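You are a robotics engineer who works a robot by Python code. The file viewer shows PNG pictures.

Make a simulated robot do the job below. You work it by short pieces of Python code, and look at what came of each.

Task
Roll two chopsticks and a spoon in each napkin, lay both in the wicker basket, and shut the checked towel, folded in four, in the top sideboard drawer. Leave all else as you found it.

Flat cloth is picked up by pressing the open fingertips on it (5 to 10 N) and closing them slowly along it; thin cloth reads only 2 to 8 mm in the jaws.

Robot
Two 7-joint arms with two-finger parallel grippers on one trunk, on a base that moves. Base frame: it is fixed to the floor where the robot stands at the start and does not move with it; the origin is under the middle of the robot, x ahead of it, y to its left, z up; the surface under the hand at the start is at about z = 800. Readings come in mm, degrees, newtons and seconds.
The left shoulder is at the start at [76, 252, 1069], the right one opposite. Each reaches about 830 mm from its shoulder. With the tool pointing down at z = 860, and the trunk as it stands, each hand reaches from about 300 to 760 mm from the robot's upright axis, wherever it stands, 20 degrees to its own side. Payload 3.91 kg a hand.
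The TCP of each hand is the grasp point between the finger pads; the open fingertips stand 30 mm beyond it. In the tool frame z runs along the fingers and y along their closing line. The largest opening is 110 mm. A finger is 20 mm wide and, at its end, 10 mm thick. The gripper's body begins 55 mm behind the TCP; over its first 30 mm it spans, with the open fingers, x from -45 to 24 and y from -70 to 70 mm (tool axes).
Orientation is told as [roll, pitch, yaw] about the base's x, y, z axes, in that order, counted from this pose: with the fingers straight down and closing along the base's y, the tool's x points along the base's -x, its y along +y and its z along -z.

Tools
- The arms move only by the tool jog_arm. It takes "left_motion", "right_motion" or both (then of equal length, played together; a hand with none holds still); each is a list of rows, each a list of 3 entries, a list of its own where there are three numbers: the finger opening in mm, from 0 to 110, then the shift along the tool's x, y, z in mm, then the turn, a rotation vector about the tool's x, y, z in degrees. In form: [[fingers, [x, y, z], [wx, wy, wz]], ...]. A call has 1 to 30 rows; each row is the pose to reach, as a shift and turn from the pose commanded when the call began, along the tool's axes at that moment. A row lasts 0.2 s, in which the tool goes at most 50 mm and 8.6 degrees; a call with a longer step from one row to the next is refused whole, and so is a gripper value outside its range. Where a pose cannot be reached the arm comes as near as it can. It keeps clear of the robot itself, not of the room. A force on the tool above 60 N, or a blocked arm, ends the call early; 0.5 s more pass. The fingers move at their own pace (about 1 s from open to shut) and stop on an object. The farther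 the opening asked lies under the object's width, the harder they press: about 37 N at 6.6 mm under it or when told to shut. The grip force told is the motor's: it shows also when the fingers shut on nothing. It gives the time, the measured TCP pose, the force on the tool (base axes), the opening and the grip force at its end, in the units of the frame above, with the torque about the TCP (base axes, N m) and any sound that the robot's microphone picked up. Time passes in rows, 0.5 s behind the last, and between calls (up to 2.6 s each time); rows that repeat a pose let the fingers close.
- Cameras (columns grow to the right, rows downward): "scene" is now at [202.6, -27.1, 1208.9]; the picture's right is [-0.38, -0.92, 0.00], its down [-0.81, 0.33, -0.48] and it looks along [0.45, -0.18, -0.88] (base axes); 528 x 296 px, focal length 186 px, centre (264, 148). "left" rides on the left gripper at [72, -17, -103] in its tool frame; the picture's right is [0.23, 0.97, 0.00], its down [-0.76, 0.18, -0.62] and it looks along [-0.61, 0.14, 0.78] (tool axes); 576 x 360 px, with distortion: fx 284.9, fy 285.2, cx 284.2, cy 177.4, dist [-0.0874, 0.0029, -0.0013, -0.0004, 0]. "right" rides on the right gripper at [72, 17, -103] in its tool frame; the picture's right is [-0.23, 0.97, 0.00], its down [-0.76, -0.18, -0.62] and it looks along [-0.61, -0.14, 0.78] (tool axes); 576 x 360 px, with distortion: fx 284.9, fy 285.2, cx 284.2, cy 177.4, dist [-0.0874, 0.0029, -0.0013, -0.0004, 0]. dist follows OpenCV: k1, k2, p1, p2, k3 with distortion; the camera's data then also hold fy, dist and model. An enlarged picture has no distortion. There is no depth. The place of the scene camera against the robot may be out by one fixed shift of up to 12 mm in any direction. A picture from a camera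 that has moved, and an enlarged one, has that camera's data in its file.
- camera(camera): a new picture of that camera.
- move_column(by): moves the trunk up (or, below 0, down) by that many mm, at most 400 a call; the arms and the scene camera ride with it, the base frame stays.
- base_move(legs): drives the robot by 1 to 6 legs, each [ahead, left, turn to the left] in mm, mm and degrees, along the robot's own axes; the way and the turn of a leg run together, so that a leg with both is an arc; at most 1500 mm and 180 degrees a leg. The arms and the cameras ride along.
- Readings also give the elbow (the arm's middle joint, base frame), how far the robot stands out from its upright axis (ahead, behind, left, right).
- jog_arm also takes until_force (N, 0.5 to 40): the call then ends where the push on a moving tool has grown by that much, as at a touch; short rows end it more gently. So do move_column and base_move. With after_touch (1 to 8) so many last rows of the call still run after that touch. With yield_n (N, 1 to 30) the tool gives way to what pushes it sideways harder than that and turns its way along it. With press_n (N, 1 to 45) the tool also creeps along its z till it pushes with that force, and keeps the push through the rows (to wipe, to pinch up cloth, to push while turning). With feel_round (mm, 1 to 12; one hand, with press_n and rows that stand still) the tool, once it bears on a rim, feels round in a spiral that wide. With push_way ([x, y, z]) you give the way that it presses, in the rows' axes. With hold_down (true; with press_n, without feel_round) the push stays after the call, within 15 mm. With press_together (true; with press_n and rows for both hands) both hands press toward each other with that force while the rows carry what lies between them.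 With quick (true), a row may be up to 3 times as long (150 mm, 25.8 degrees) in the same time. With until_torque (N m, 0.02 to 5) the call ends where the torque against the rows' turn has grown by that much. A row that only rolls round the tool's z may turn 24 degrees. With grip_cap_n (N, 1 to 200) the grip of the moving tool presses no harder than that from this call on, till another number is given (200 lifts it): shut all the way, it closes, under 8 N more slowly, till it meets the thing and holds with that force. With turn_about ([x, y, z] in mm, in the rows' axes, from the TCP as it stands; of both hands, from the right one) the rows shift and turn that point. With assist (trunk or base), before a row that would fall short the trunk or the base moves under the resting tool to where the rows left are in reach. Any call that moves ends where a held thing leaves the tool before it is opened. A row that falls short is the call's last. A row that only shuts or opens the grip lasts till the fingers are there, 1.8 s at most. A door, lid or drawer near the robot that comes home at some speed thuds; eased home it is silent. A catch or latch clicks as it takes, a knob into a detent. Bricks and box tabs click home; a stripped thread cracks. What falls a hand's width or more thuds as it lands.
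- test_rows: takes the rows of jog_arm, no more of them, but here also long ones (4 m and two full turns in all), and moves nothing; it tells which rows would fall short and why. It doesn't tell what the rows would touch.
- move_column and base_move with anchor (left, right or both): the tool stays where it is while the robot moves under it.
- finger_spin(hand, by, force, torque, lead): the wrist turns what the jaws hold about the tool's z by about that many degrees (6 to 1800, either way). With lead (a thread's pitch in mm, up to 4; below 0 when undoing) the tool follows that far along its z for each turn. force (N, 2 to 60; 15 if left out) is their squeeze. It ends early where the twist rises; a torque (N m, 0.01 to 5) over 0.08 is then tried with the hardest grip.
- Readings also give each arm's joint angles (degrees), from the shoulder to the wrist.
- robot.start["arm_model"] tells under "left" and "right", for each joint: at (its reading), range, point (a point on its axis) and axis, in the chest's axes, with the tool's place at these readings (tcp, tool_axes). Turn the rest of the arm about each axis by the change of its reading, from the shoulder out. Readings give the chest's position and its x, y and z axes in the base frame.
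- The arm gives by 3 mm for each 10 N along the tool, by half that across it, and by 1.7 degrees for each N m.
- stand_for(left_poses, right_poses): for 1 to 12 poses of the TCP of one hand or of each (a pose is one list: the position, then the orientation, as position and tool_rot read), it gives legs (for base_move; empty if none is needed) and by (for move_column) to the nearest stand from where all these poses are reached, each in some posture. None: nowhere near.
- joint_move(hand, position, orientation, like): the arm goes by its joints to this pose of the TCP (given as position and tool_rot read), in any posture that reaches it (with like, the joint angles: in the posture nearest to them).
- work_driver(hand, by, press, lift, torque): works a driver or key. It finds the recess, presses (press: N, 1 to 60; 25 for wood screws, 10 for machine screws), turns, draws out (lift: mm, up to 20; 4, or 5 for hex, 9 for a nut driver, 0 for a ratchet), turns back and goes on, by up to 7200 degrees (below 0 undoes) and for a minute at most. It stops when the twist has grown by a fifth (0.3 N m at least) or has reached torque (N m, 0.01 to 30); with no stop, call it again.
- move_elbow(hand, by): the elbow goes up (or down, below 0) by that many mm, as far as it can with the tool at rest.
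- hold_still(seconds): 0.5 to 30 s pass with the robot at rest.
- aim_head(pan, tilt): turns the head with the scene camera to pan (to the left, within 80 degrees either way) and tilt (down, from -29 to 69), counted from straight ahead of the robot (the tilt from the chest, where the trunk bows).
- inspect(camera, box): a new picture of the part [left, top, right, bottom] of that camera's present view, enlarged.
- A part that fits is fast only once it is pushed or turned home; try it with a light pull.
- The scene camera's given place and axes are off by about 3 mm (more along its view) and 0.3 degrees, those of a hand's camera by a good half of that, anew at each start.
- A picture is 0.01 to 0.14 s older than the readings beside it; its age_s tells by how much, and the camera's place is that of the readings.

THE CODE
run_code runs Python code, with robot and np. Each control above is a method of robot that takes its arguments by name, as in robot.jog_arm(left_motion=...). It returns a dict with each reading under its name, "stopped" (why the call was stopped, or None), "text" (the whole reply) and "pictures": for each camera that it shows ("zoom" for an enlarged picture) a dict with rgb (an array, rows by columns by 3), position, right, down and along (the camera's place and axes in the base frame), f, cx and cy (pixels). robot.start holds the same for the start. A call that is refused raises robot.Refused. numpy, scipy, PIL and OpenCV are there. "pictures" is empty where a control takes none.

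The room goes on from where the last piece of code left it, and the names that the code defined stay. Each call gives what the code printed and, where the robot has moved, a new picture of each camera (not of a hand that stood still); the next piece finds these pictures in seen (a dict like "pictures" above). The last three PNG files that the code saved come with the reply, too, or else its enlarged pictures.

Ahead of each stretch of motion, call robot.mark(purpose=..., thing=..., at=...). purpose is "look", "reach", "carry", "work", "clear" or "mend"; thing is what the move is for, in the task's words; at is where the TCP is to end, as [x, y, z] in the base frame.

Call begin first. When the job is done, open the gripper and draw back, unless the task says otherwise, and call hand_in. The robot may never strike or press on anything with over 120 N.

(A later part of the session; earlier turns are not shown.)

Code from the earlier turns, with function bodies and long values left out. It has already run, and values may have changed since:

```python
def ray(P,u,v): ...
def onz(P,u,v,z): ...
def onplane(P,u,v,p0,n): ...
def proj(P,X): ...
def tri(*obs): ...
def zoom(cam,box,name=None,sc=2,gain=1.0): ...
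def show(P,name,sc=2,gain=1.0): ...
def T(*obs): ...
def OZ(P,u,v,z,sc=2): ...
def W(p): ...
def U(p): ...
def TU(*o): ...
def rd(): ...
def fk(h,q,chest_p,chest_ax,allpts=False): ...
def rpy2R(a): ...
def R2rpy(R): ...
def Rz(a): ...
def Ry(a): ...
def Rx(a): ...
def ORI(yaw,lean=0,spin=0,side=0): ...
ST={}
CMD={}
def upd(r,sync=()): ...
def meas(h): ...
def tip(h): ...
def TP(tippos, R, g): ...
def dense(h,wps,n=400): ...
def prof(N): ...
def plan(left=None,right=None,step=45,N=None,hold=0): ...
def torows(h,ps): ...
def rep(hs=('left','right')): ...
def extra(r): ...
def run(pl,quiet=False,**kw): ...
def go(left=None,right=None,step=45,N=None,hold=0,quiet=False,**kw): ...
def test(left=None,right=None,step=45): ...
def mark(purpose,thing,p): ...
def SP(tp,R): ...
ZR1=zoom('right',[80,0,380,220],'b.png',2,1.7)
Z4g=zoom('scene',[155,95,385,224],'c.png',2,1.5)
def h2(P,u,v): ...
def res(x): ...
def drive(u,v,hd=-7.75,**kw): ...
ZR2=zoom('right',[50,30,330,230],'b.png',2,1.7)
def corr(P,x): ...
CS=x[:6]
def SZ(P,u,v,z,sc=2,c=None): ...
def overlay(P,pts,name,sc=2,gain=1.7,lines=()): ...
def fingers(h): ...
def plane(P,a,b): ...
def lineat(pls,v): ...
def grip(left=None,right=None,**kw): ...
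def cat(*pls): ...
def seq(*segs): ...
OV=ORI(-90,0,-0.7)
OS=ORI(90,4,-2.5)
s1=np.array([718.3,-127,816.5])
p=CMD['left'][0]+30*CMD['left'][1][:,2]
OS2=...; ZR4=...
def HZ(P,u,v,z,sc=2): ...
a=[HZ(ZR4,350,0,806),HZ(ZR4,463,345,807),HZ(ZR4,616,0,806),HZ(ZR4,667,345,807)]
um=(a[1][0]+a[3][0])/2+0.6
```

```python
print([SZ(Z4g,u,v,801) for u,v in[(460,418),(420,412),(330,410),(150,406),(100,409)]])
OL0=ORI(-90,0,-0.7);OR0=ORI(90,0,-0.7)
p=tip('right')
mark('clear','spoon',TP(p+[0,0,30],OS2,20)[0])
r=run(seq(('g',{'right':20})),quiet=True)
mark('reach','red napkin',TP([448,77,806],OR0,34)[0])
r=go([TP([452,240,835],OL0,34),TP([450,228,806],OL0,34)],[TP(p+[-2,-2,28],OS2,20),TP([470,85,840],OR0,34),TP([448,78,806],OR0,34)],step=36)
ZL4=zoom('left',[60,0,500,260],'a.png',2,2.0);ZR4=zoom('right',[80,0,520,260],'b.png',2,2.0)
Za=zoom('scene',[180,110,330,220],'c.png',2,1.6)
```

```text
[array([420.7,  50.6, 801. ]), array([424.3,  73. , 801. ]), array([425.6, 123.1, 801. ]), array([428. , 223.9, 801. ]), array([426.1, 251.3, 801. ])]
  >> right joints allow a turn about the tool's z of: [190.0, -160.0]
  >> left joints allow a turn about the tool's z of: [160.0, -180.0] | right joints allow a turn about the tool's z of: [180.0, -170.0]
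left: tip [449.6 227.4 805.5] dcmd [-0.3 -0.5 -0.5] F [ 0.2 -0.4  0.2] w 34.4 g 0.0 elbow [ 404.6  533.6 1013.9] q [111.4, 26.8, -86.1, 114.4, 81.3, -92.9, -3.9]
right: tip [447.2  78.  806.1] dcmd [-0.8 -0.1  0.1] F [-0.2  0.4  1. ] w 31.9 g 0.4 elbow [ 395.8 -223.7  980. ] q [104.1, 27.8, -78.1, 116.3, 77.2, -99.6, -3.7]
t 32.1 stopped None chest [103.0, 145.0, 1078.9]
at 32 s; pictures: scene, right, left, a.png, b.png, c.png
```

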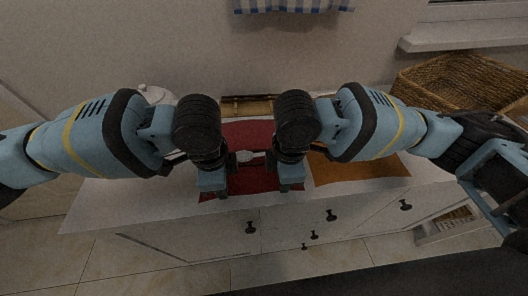

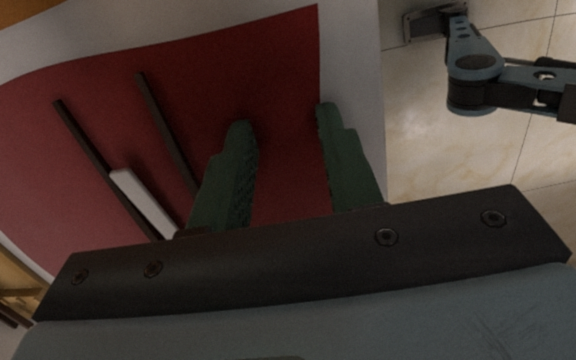

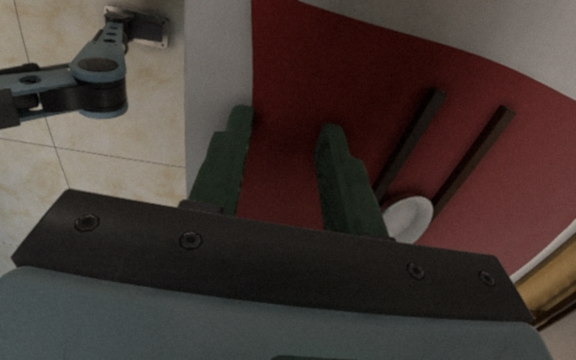

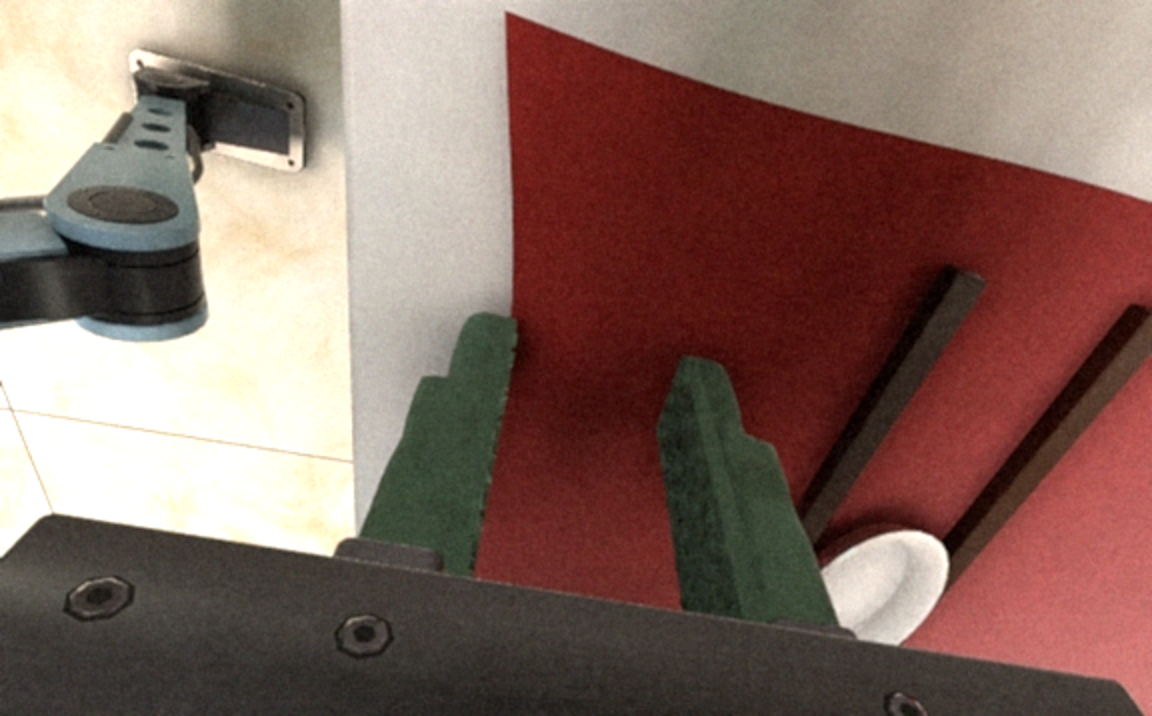

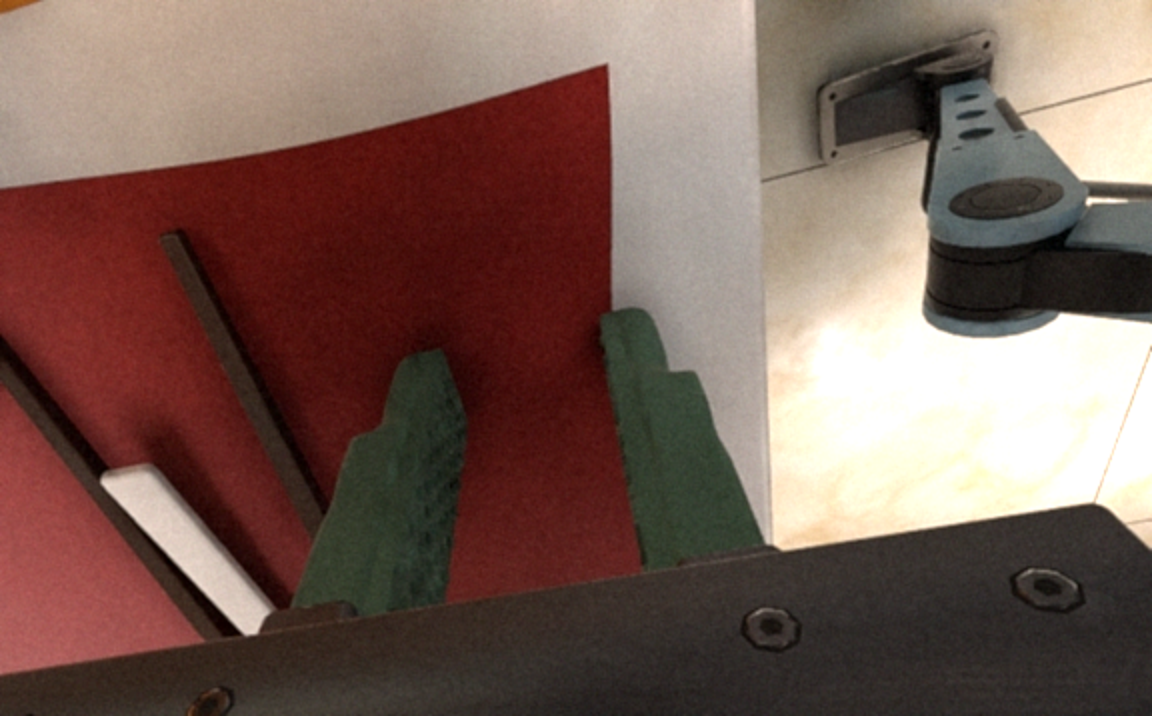

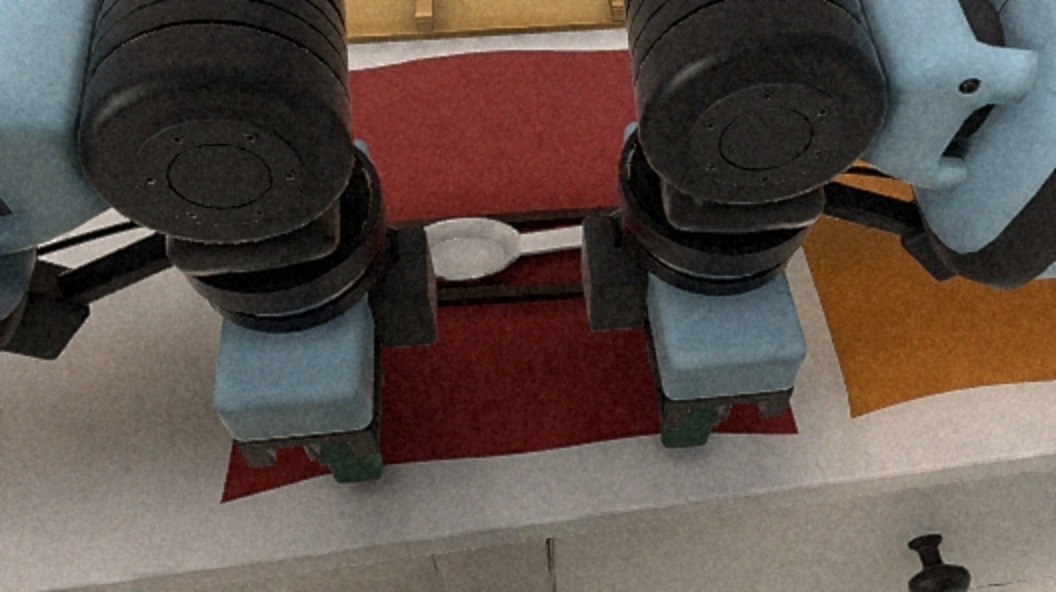

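```python
print(HZ(ZL4,512,310,801),HZ(ZR4,612,305,801))
def pinch(tl,tr,Rl,Rr,g0,F=7,n=None):
    # rows: slide to the spot while creeping down, then shut slowly
    hs={h:(t,R) for h,t,R in(('left',tl,Rl),('right',tr,Rr)) if t is not None}
    gs=list(np.linspace(g0,0,int(g0//4.2)+1))
    pl={h:[TP(t,R,g0)]*3+[TP(t,R,g) for g in gs[1:]]+[TP(t,R,0)] for h,(t,R) in hs.items()}
    r=run(pl,press_n=F)
    for h in hs: CMD[h][2]=0
    return r
mark('work','red napkin',TP([454,78,801],OR0,0)[0])
r=pinch([456,228,802.5],[453,78,802.5],OL0,OR0,35)
ZL4=zoom('left',[60,0,500,260],'a.png',2,2.0);ZR4=zoom('right',[80,0,520,260],'b.png',2,2.0)
```

```text
[430.1 236.5 801. ] [426.3  67.2 801. ]
  >> left joints allow a turn about the tool's z of: [160.0, -180.0] | right joints allow a turn about the tool's z of: [180.0, -170.0]
left: tip [456.1 227.3 800.8] dcmd [0. 0. 0.] F [0.1 0.2 9.5] w 1.7 g 37.3 elbow [ 403.6  533.2 1011. ] q [110.8, 26.7, -86.2, 113.1, 80.5, -92.3, -5.0]
right: tip [452.5  78.7 806.1] dcmd [0. 0. 0.] F [ 0.2 -0.2  6.2] w 1.7 g 37.3 elbow [ 395.8 -222.8  979.9] q [104.1, 27.6, -78.0, 115.1, 77.0, -99.4, -4.7]
t 36.3 stopped None chest [102.3, 144.8, 1078.9]
at 36 s; pictures: scene, right, left, a.png, b.png
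```

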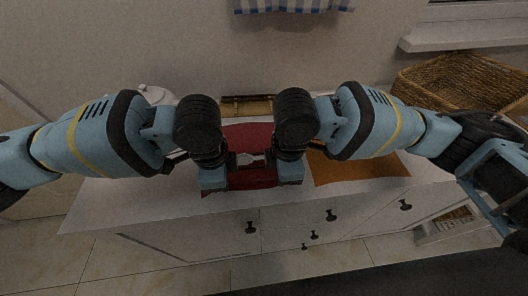

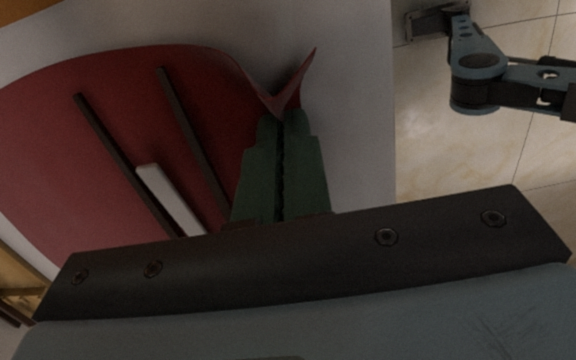

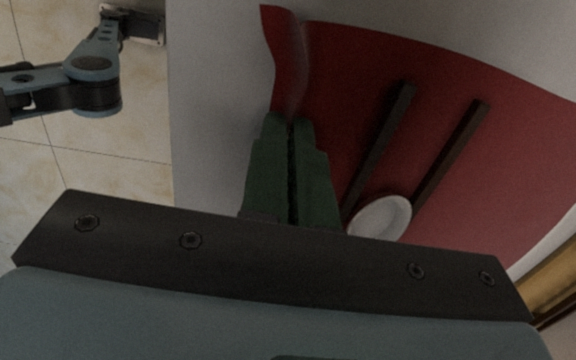

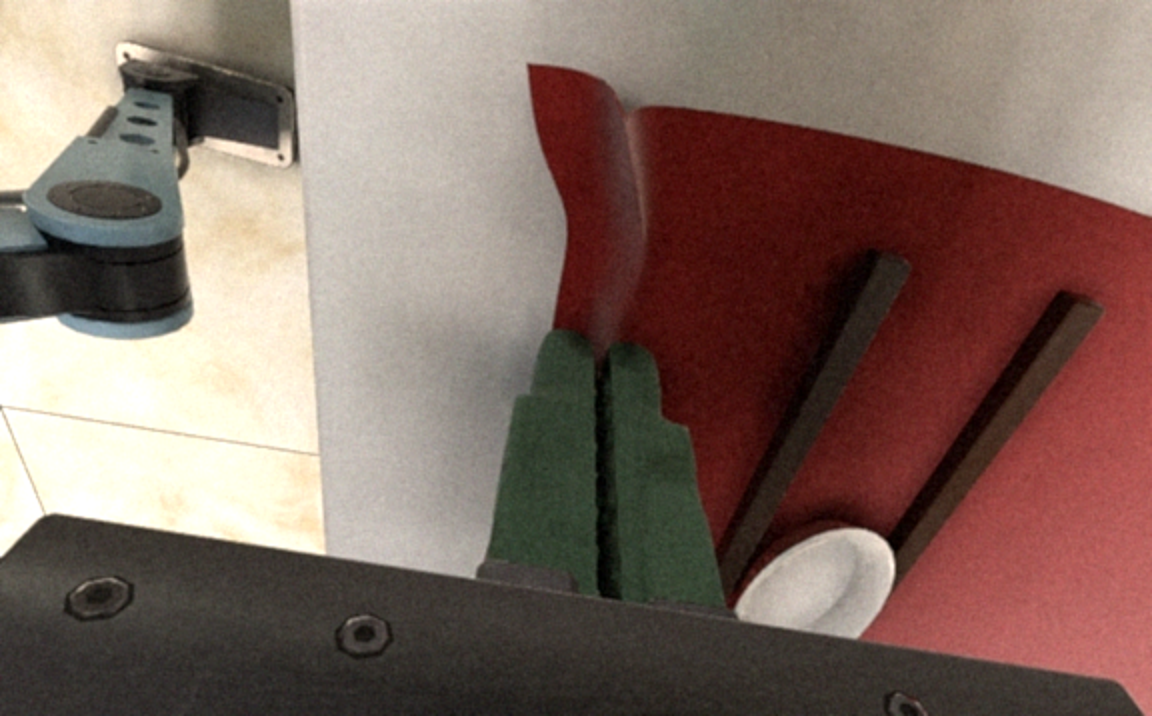

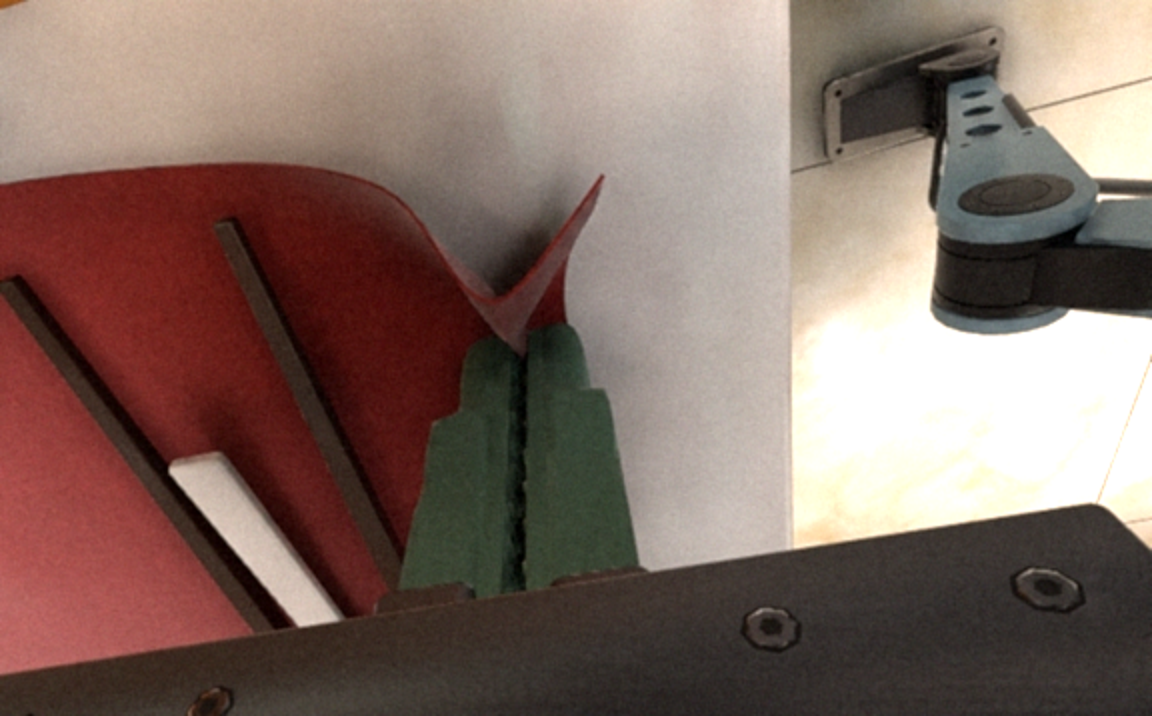

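```python
print('butts',HZ(ZL4,893,260,808),HZ(ZL4,1083,299,808),'tips',HZ(ZR4,226,224,805),HZ(ZR4,12,283,805))
print('corner',HZ(ZL4,528,64,801),HZ(ZL4,554,328,801),HZ(ZR4,566,322,802))
Za=zoom('scene',[180,110,330,220],'c.png',2,1.6)
Zb=zoom('left',[230,70,350,150],'a.png',2,2.2);Zc=zoom('right',[220,60,340,140],'b.png',2,2.2)
```

```text
butts [505.6 267.  808. ] [545.7 267.9 808. ] tips [502.1  31.8 805. ] [550.9  32.1 805. ]
corner [433.  282.5 801. ] [446.  236.2 801. ] [442.1  69.  802. ]
at 36 s; pictures: c.png, a.png, b.png
```

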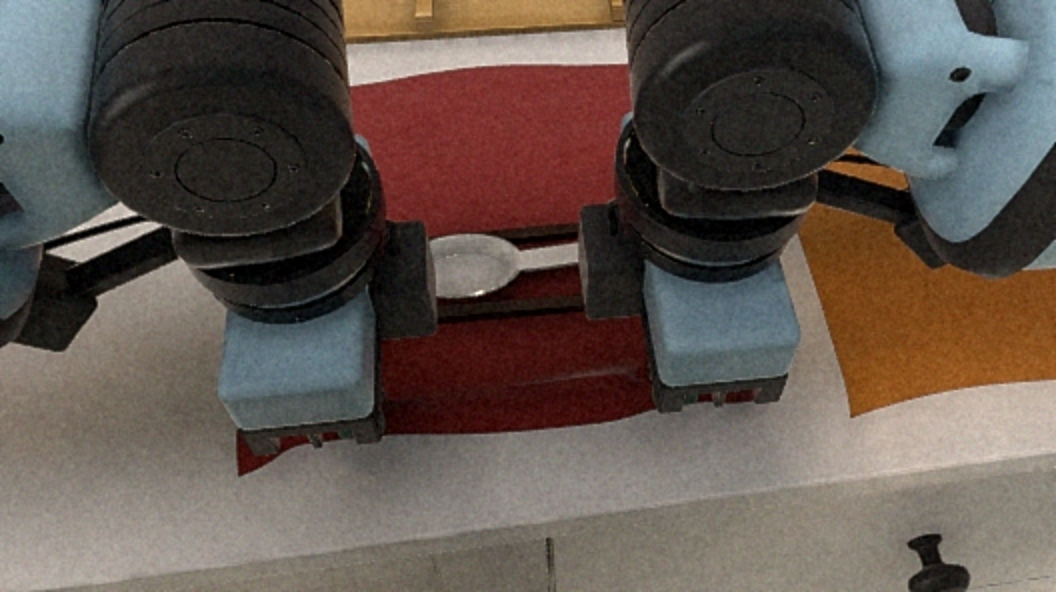

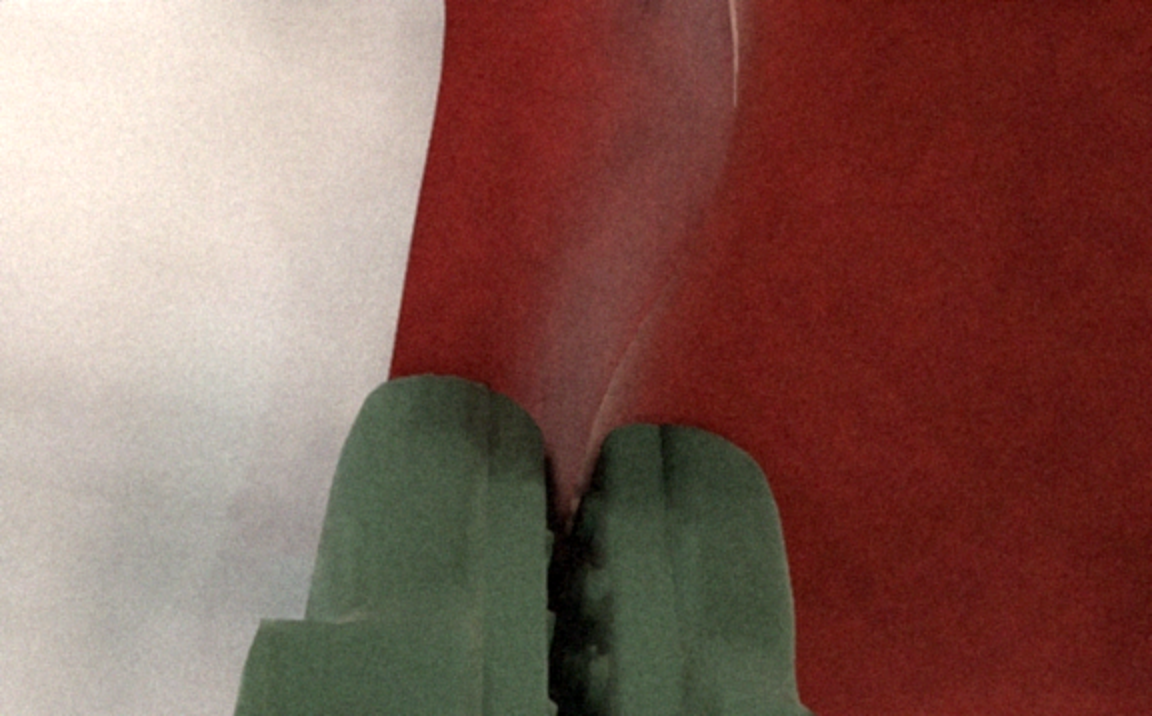

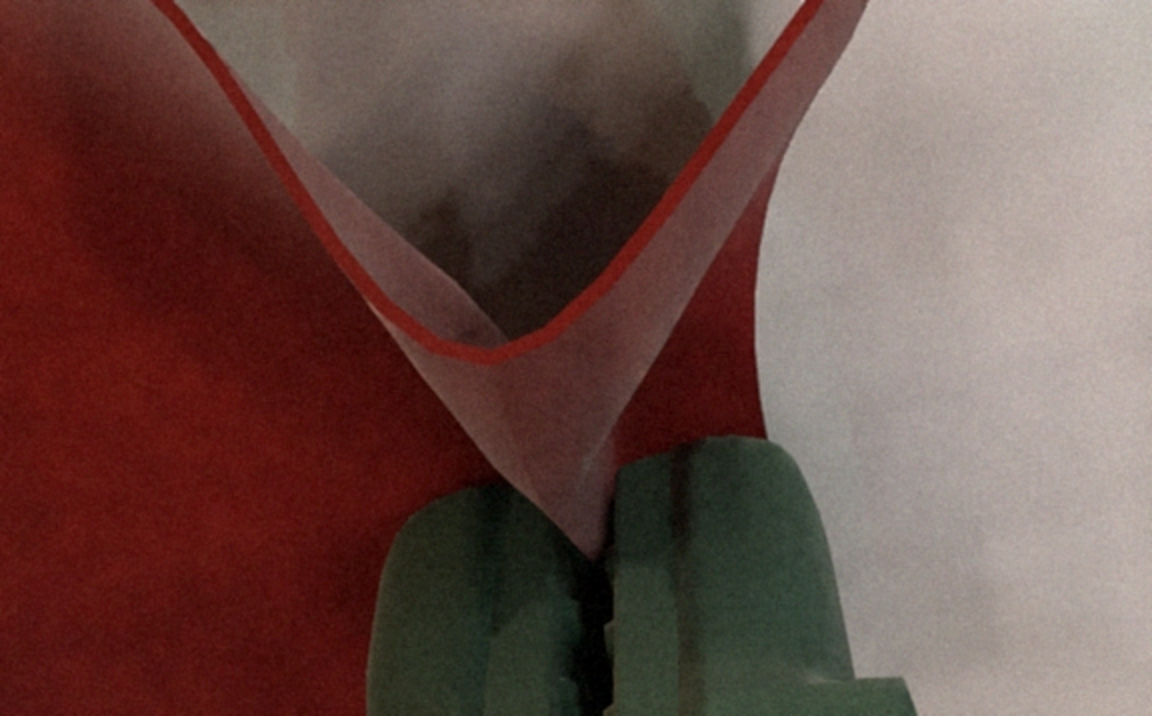

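```python
def arc(h,v,pts,g=0):
    y=-90 if h=='left' else 90
    return [TP([u,v,z],ORI(y,ln,-0.7),g) for u,z,ln in pts]
wl=arc('left',227.5,[(462,825,-5),(484,842,-14),(512,845,-24),(533,834,-32),(544,823,-35)])
wr=arc('right',78.5,[(460,828,-5),(483,843,-14),(511,846,-24),(532,837,-32),(543,829,-35)])
r=test(wl,wr,step=20)
if 'short' not in r['text']:
    mark('work','red napkin',wr[-1][0]);r=go(wl,wr,step=22)
    ZL4=zoom('left',[60,0,500,260],'a.png',2,2.0);ZR4=zoom('right',[80,0,520,260],'b.png',2,2.0)
    Za=zoom('scene',[180,100,330,210],'c.png',2,1.6)
```

```text
12 rows: every row is in reach
  >> left joints allow a turn about the tool's z of: [130.0, -220.0] | right joints allow a turn about the tool's z of: [220.0, -130.0]
left: tip [543.7 227.3 819.1] dcmd [-0.3 -0.3 -3.9] F [-0.3 -2.5 -1.2] w 1.7 g 36.9 elbow [ 430.6  419.  1029. ] q [115.2, 6.7, -90.4, 51.2, 110.4, -109.8, -42.6]
right: tip [543.1  78.8 825.6] dcmd [ 0.3  0.4 -3.5] F [-0.2  2.2  0.9] w 1.7 g 37.4 elbow [ 431.6 -115.9 1029.9] q [115.3, 8.9, -89.5, 53.2, 111.0, -110.3, -40.9]
t 39.0 stopped None chest [103.0, 144.9, 1078.6]
at 39 s; pictures: scene, right, left, a.png, b.png, c.png
```

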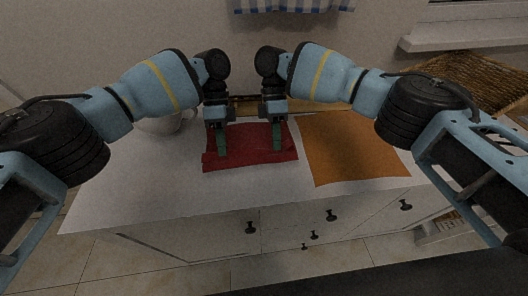

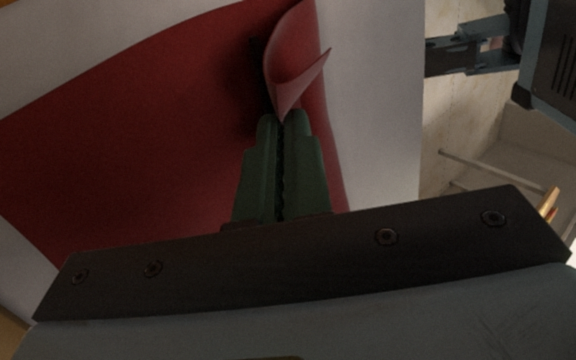

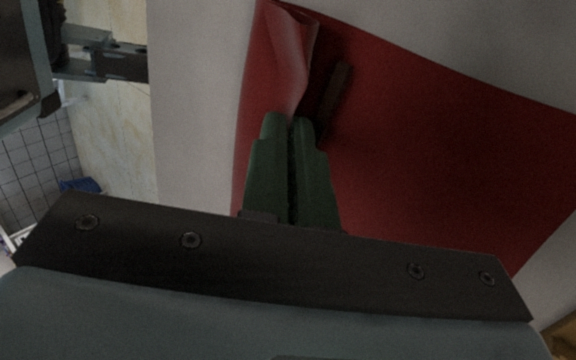

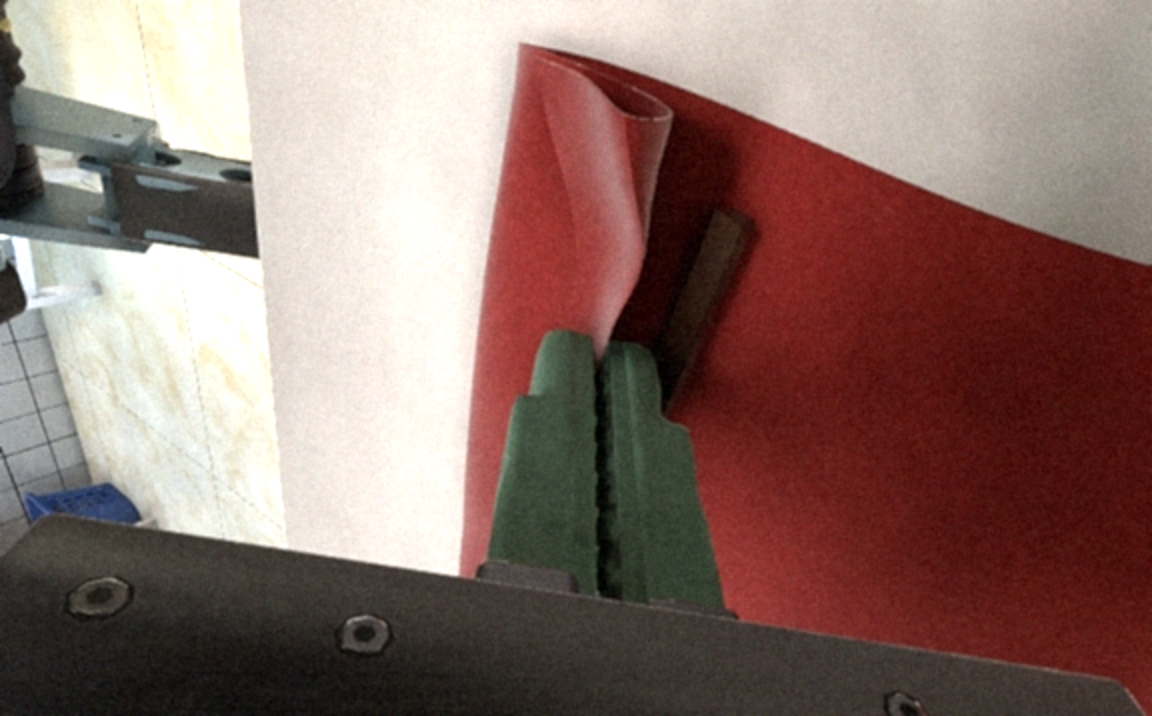

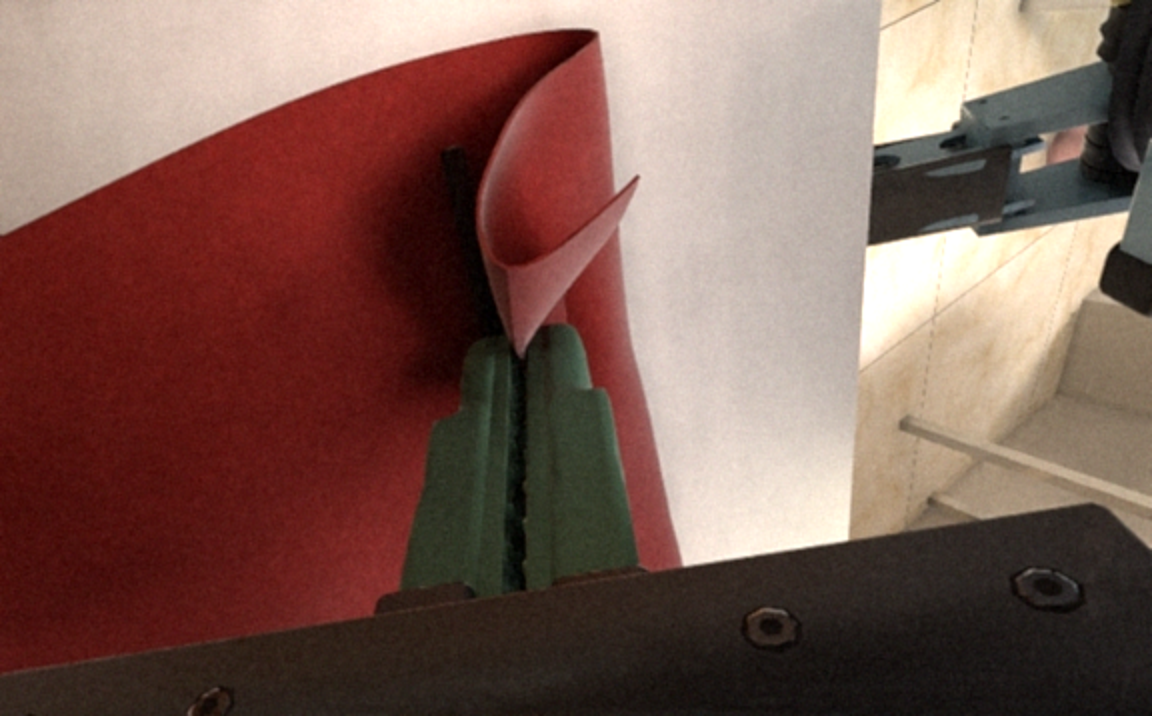

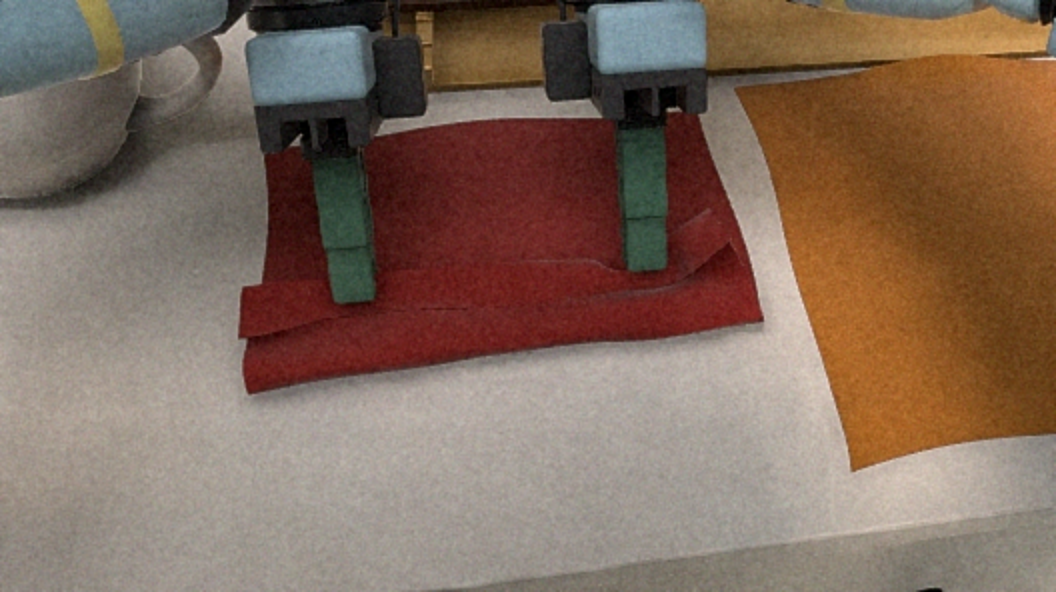

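```python
def sync():
    for h in('left','right'):
        p,R=meas(h);CMD[h][0]=p
sync()
pl={h:[(CMD[h][0]+[0,0,dz],CMD[h][1],g) for dz,g in[(1,12),(3,24),(5,36),(5,36)]] for h in('left','right')}
r=run(pl)
ZL4=zoom('left',[60,0,500,260],'a.png',2,2.0);ZR4=zoom('right',[80,0,520,260],'b.png',2,2.0)
Za=zoom('scene',[180,100,330,210],'c.png',2,1.6)
```

```text
>> left joints allow a turn about the tool's z of: [130.0, -220.0] | right joints allow a turn about the tool's z of: [220.0, -130.0]
left: tip [543.9 228.3 824.2] dcmd [0.3 0.8 0. ] F [-0.2 -0.7 -1.9] w 35.6 g 0.1 elbow [ 431.8  418.  1031.1] q [115.5, 6.5, -90.2, 50.7, 110.6, -110.7, -43.0]
right: tip [543.2  77.3 830.3] dcmd [ 0.  -1.5 -0.3] F [0.3 0.5 0.3] w 36.4 g 0.0 elbow [ 431.8 -117.8 1036.9] q [116.7, 9.2, -91.4, 53.7, 112.9, -109.7, -40.8]
t 40.2 stopped None chest [103.1, 144.9, 1078.6]
at 40 s; pictures: scene, right, left, a.png, b.png, c.png
```

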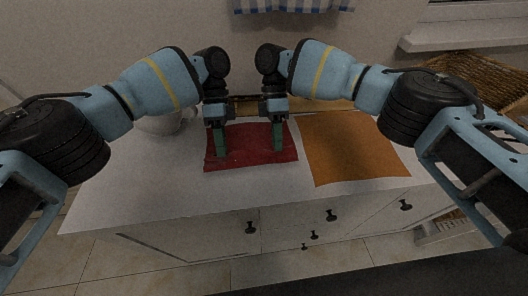

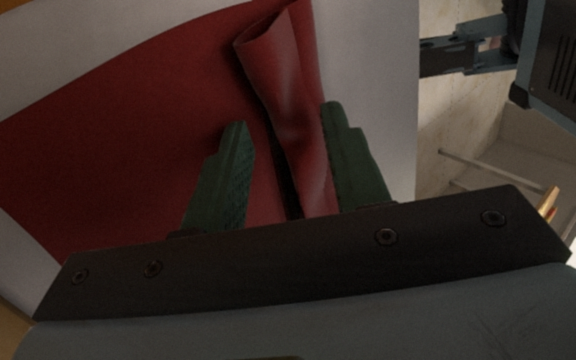

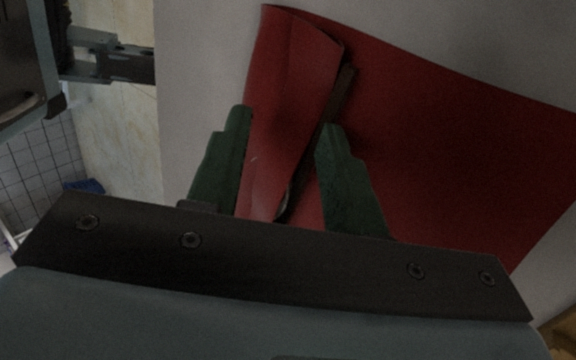

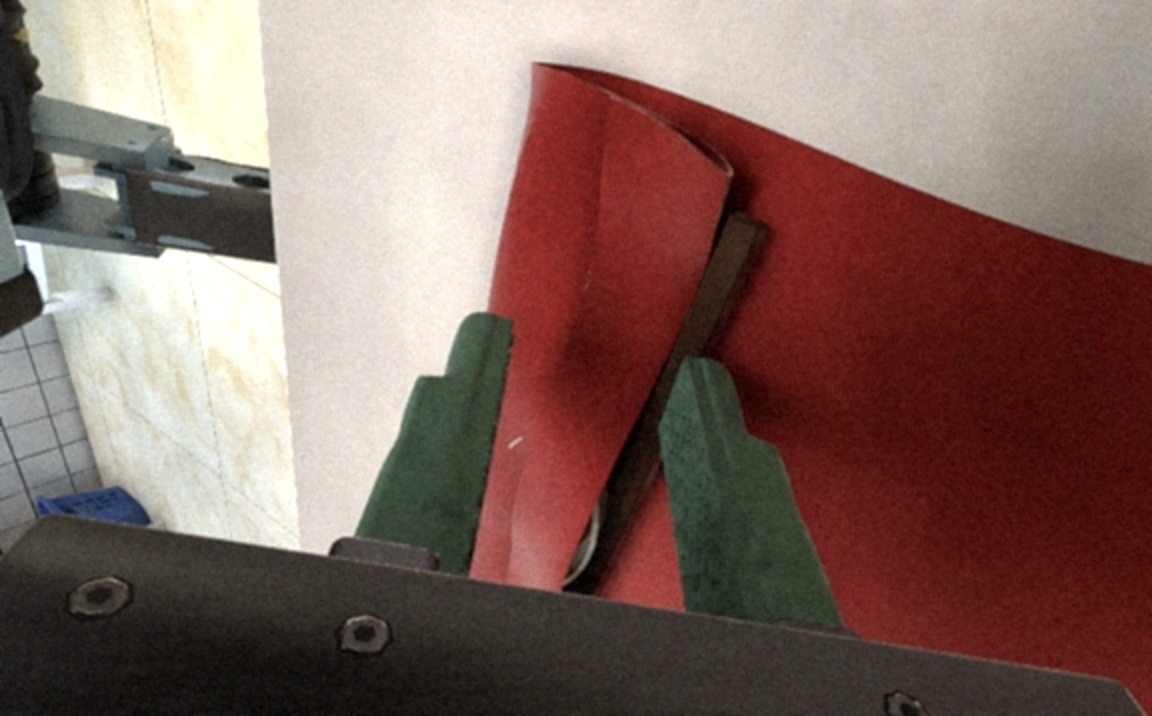

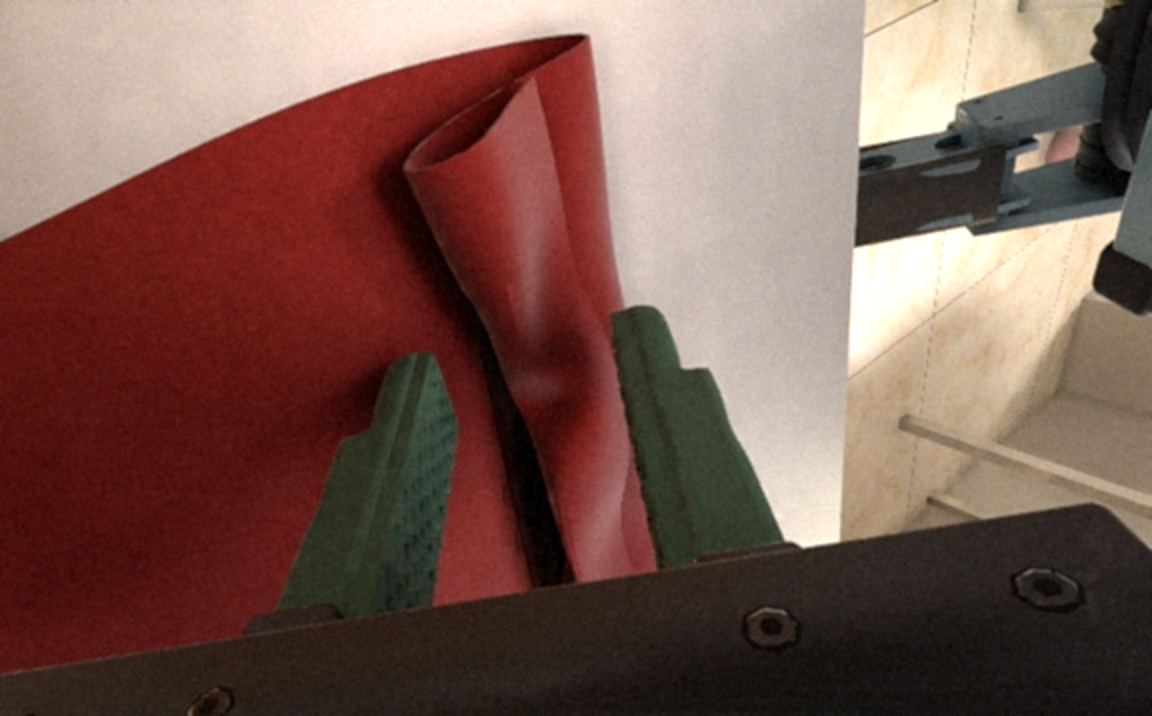

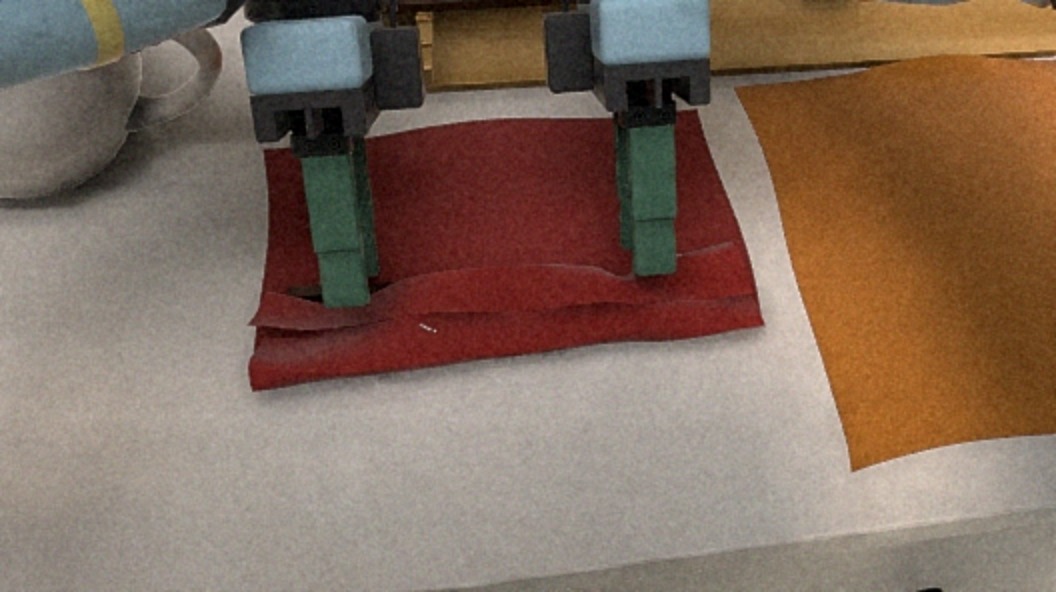

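```python
def TS(*o):
    k=T(*[(corr(P,CS) if abs(P['position'][2]-1221)<40 else P,u,v) for P,u,v in o]);return U(k[0]),k[1]
print('L fold',TS((ZL4,533,64),(Za,252,389)),'L apex',TS((ZL4,732,172),(Za,266,292)),'L free corner',TS((ZL4,608,95),(Za,249,324)))
print('R fold',TS((ZR4,589,36),(Za,764,324)),'R apex',TS((ZR4,404,168),(Za,732,241)),'R free corner',TS((ZR4,534,76),(Za,752,296)))
print('far chop butt',HZ(ZL4,745,217,808),'far chop R',HZ(ZR4,530,480,806))
print('far corners',SZ(Za,264,150,801),SZ(Za,696,110,801),'mid',SZ(Za,520,118,801))
print('near fold mid',SZ(Za,350,377,804),SZ(Za,500,354,804),SZ(Za,650,339,804))
print('poke',TS((ZL4,515,443),(Za,428,327)))
Zb=zoom('scene',[198,138,304,180],'a.png',2,2.2)
Zc=zoom('left',[230,0,400,110],'b.png',2,2.4);Zd=zoom('right',[200,0,360,110],'c.png',2,2.4)
```

```text
L fold (array([502. , 280.2, 806.9]), [1.4, 1.4]) L apex (array([556.3, 275. , 812.6]), [1.3, 1.3]) L free corner (array([531.2, 280.7, 820.5]), [0.6, 0.6])
R fold (array([500.2,  23.7, 815. ]), [2.5, 2.5]) R apex (array([551.6,  30.6, 819.4]), [0.6, 0.6]) R free corner (array([516.9,  26.2, 816.5]), [2.2, 2.2])
far chop butt [560.5 266.3 808. ] far chop R [539.5 122.7 806. ]
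far corners [670.6 285.9 801. ] [670.2  23.8 801. ] mid [677.5 132.2 801. ]
near fold mid [504.1 234.6 804. ] [507.5 159.5 804. ] [506.4  82.7 804. ]
poke (array([521.4, 193.1, 815.8]), [1.0, 1.0])
at 40 s; pictures: a.png, b.png, c.png
```

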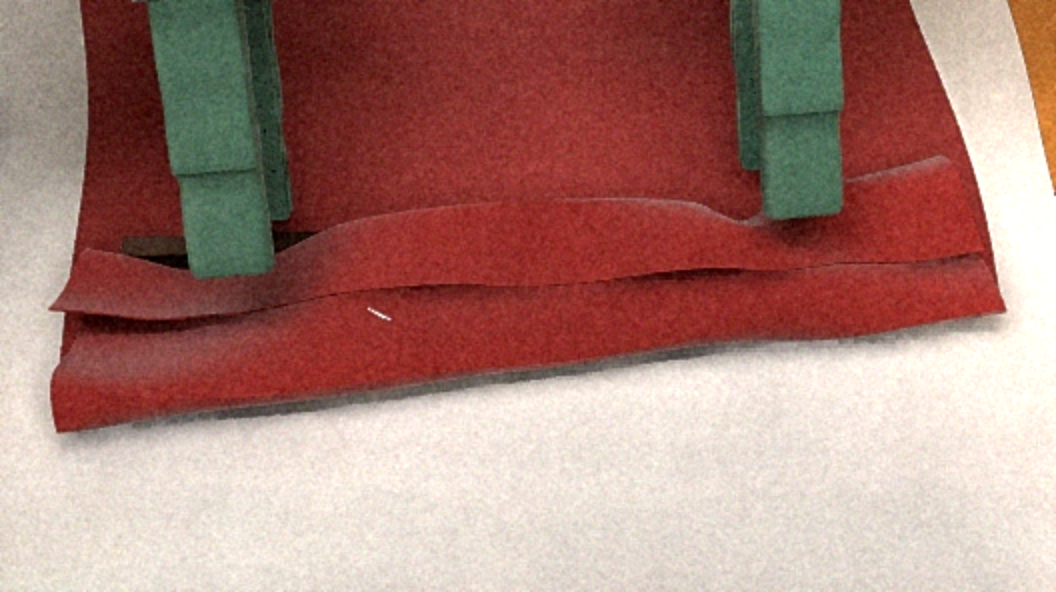

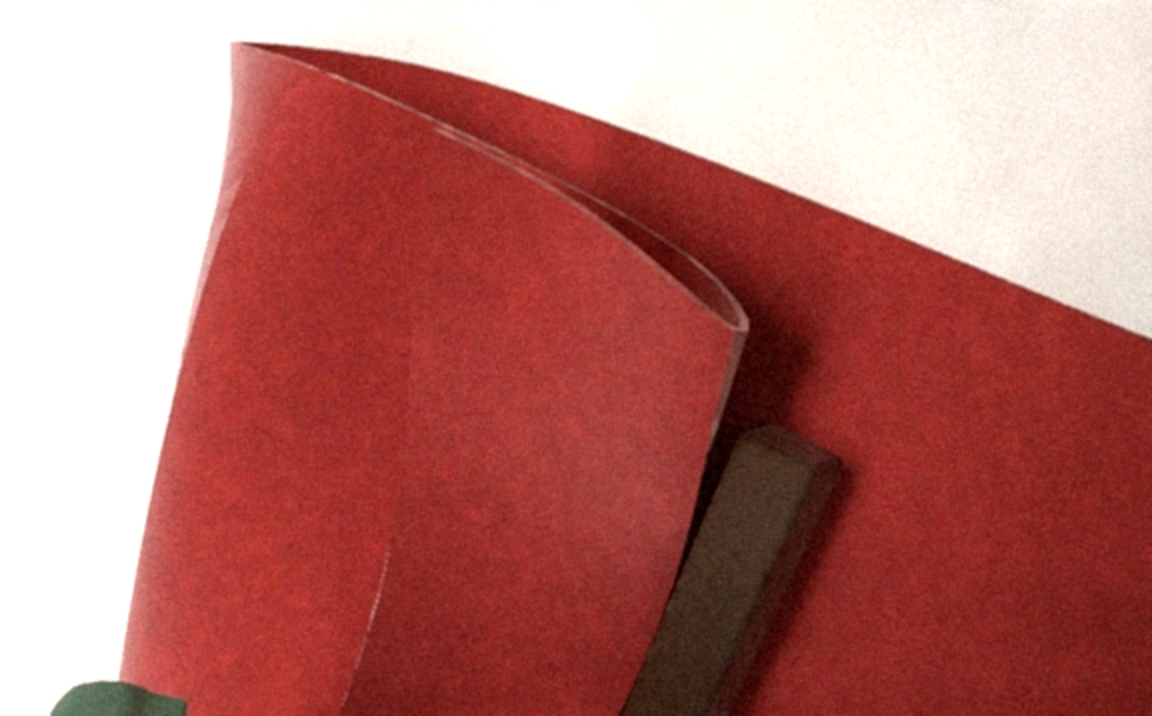

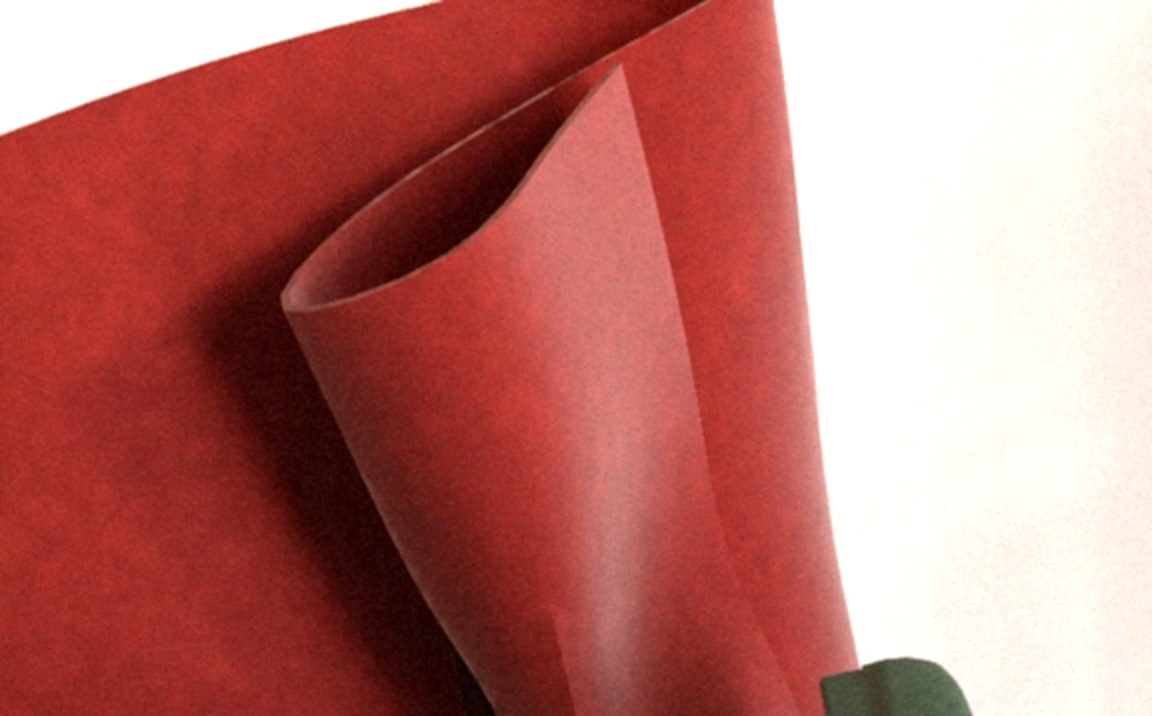

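```python
def curve_tri(Ph,pts,Ps,poly):
    Ps=corr(Ps,CS);poly=np.array(poly,float)
    s=np.linspace(0,len(poly)-1,300);dn=np.c_[np.interp(s,range(len(poly)),poly[:,0]),np.interp(s,range(len(poly)),poly[:,1])]
    out=[]
    for u,v in pts:
        best=min((T((Ph,u,v),(Ps,a,b)) for a,b in dn),key=lambda k:k[1][0]);out.append((U(best[0]),best[1][0]))
    return out
edge=[(50,309),(120,316),(190,318),(270,307),(340,293),(440,284),(540,286),(640,277),(720,269),(790,270),(880,263),(982,253)]
for o in curve_tri(ZL4,[(608,95),(597,200),(586,285),(514,490),(510,570)],Zb,edge):print('L',o)
for o in curve_tri(ZR4,[(534,76),(553,180),(572,260),(600,330),(628,480),(624,570)],Zb,edge):print('R',o)
apex=[(88,249),(180,266),(270,255),(350,223),(450,203),(560,197),(690,203),(745,221),(850,180),(940,157)]
for o in curve_tri(ZL4,[(731,175),(700,290),(650,400),(600,500),(565,575)],Zb,apex):print('La',o)
for o in curve_tri(ZR4,[(404,168),(450,260),(490,335),(530,420),(550,500),(572,575)],Zb,apex):print('Ra',o)
```

```text
L (array([530.8, 279.9, 819.4]), 0.1)
L (array([529.8, 259.9, 813.8]), 0.1)
L (array([529.8, 240.2, 810.6]), 0.1)
L (array([526.3, 179.6, 818.7]), 0.0)
L (array([526.3, 142.6, 812.2]), 0.0)
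R (array([517.3,  26.2, 817.1]), 2.2)
R (array([517.7,  44.3, 817.7]), 0.1)
R (array([517.6,  62.7, 818.4]), 0.1)
R (array([515.9,  80.9, 821.9]), 0.1)
R (array([517.8, 128.2, 823.8]), 0.0)
R (array([523.4, 164.8, 819.8]), 0.1)
La (array([556. , 272.9, 810.6]), 0.0)
La (array([554.1, 247. , 801.9]), 0.1)
La (array([552.7, 219.2, 807.3]), 0.1)
La (array([552.1, 192.5, 817.7]), 0.2)
La (array([550.4, 166.4, 822.2]), 0.1)
Ra (array([551.3,  31.3, 818.2]), 1.3)
Ra (array([548. ,  49.5, 819.4]), 0.1)
Ra (array([543.9,  69.5, 818.3]), 0.0)
Ra (array([539.7,  96.3, 817.5]), 0.0)
Ra (array([543.6, 118. , 823.1]), 0.2)
Ra (array([545.5, 143.7, 826.8]), 0.1)
at 40 s; pictures: none, as the robot has not moved
```

```python
def carc(h,v,pts,g):
    y=-90 if h=='left' else 90
    return [TP([u+g/2*np.cos(np.radians(ln)),v,z+g/2*np.sin(np.radians(ln))],ORI(y,ln,-0.7),g) for u,z,ln in pts]
wl1=carc('left',228,[(524,848,-25),(506,838,5),(512,817,18)],38)
wr1=carc('right',79,[(522,853,-25),(502,842,5),(503,821,22)],38)
wl2=carc('left',228,[(520,811.5,18),(530,810,18),(540,812.5,16),(550,815,14),(562,814,10),(580,813,6)],38)
wr2=carc('right',79,[(510,816,22),(517,817,22),(523,825,20),(531,829,16),(552,829,12),(576,822,6)],38)
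mark('work','red napkin',wr2[-1][0])
r=run(seq(dict(left=wl1,right=wr1,step=42),dict(left=wl2,right=wr2,step=14)))
ZL4=zoom('left',[60,0,500,260],'a.png',2,2.0);ZR4=zoom('right',[80,0,520,260],'b.png',2,2.0)
Za=zoom('scene',[180,100,330,210],'c.png',2,1.8)
```

```text
>> left joints allow a turn about the tool's z of: [140.0, -200.0] | right joints allow a turn about the tool's z of: [190.0, -150.0]
left: tip [598.7 227.7 814.6] dcmd [-0.2 -0.3 -0.4] F [0.1 0.  0.8] w 38.6 g 0.0 elbow [ 421.9  495.5 1057.1] q [120.4, 19.9, -93.8, 85.6, 83.4, -83.1, -24.6]
right: tip [594.6  77.9 823. ] dcmd [-0.2 -1.  -1. ] F [ 0.1 -0.2  0.2] w 36.4 g 0.1 elbow [ 421.3 -187.9 1069.2] q [122.6, 21.5, -95.4, 87.6, 85.4, -82.9, -22.8]
t 44.4 stopped None chest [103.1, 144.7, 1078.1]
at 44 s; pictures: scene, right, left, a.png, b.png, c.png
```

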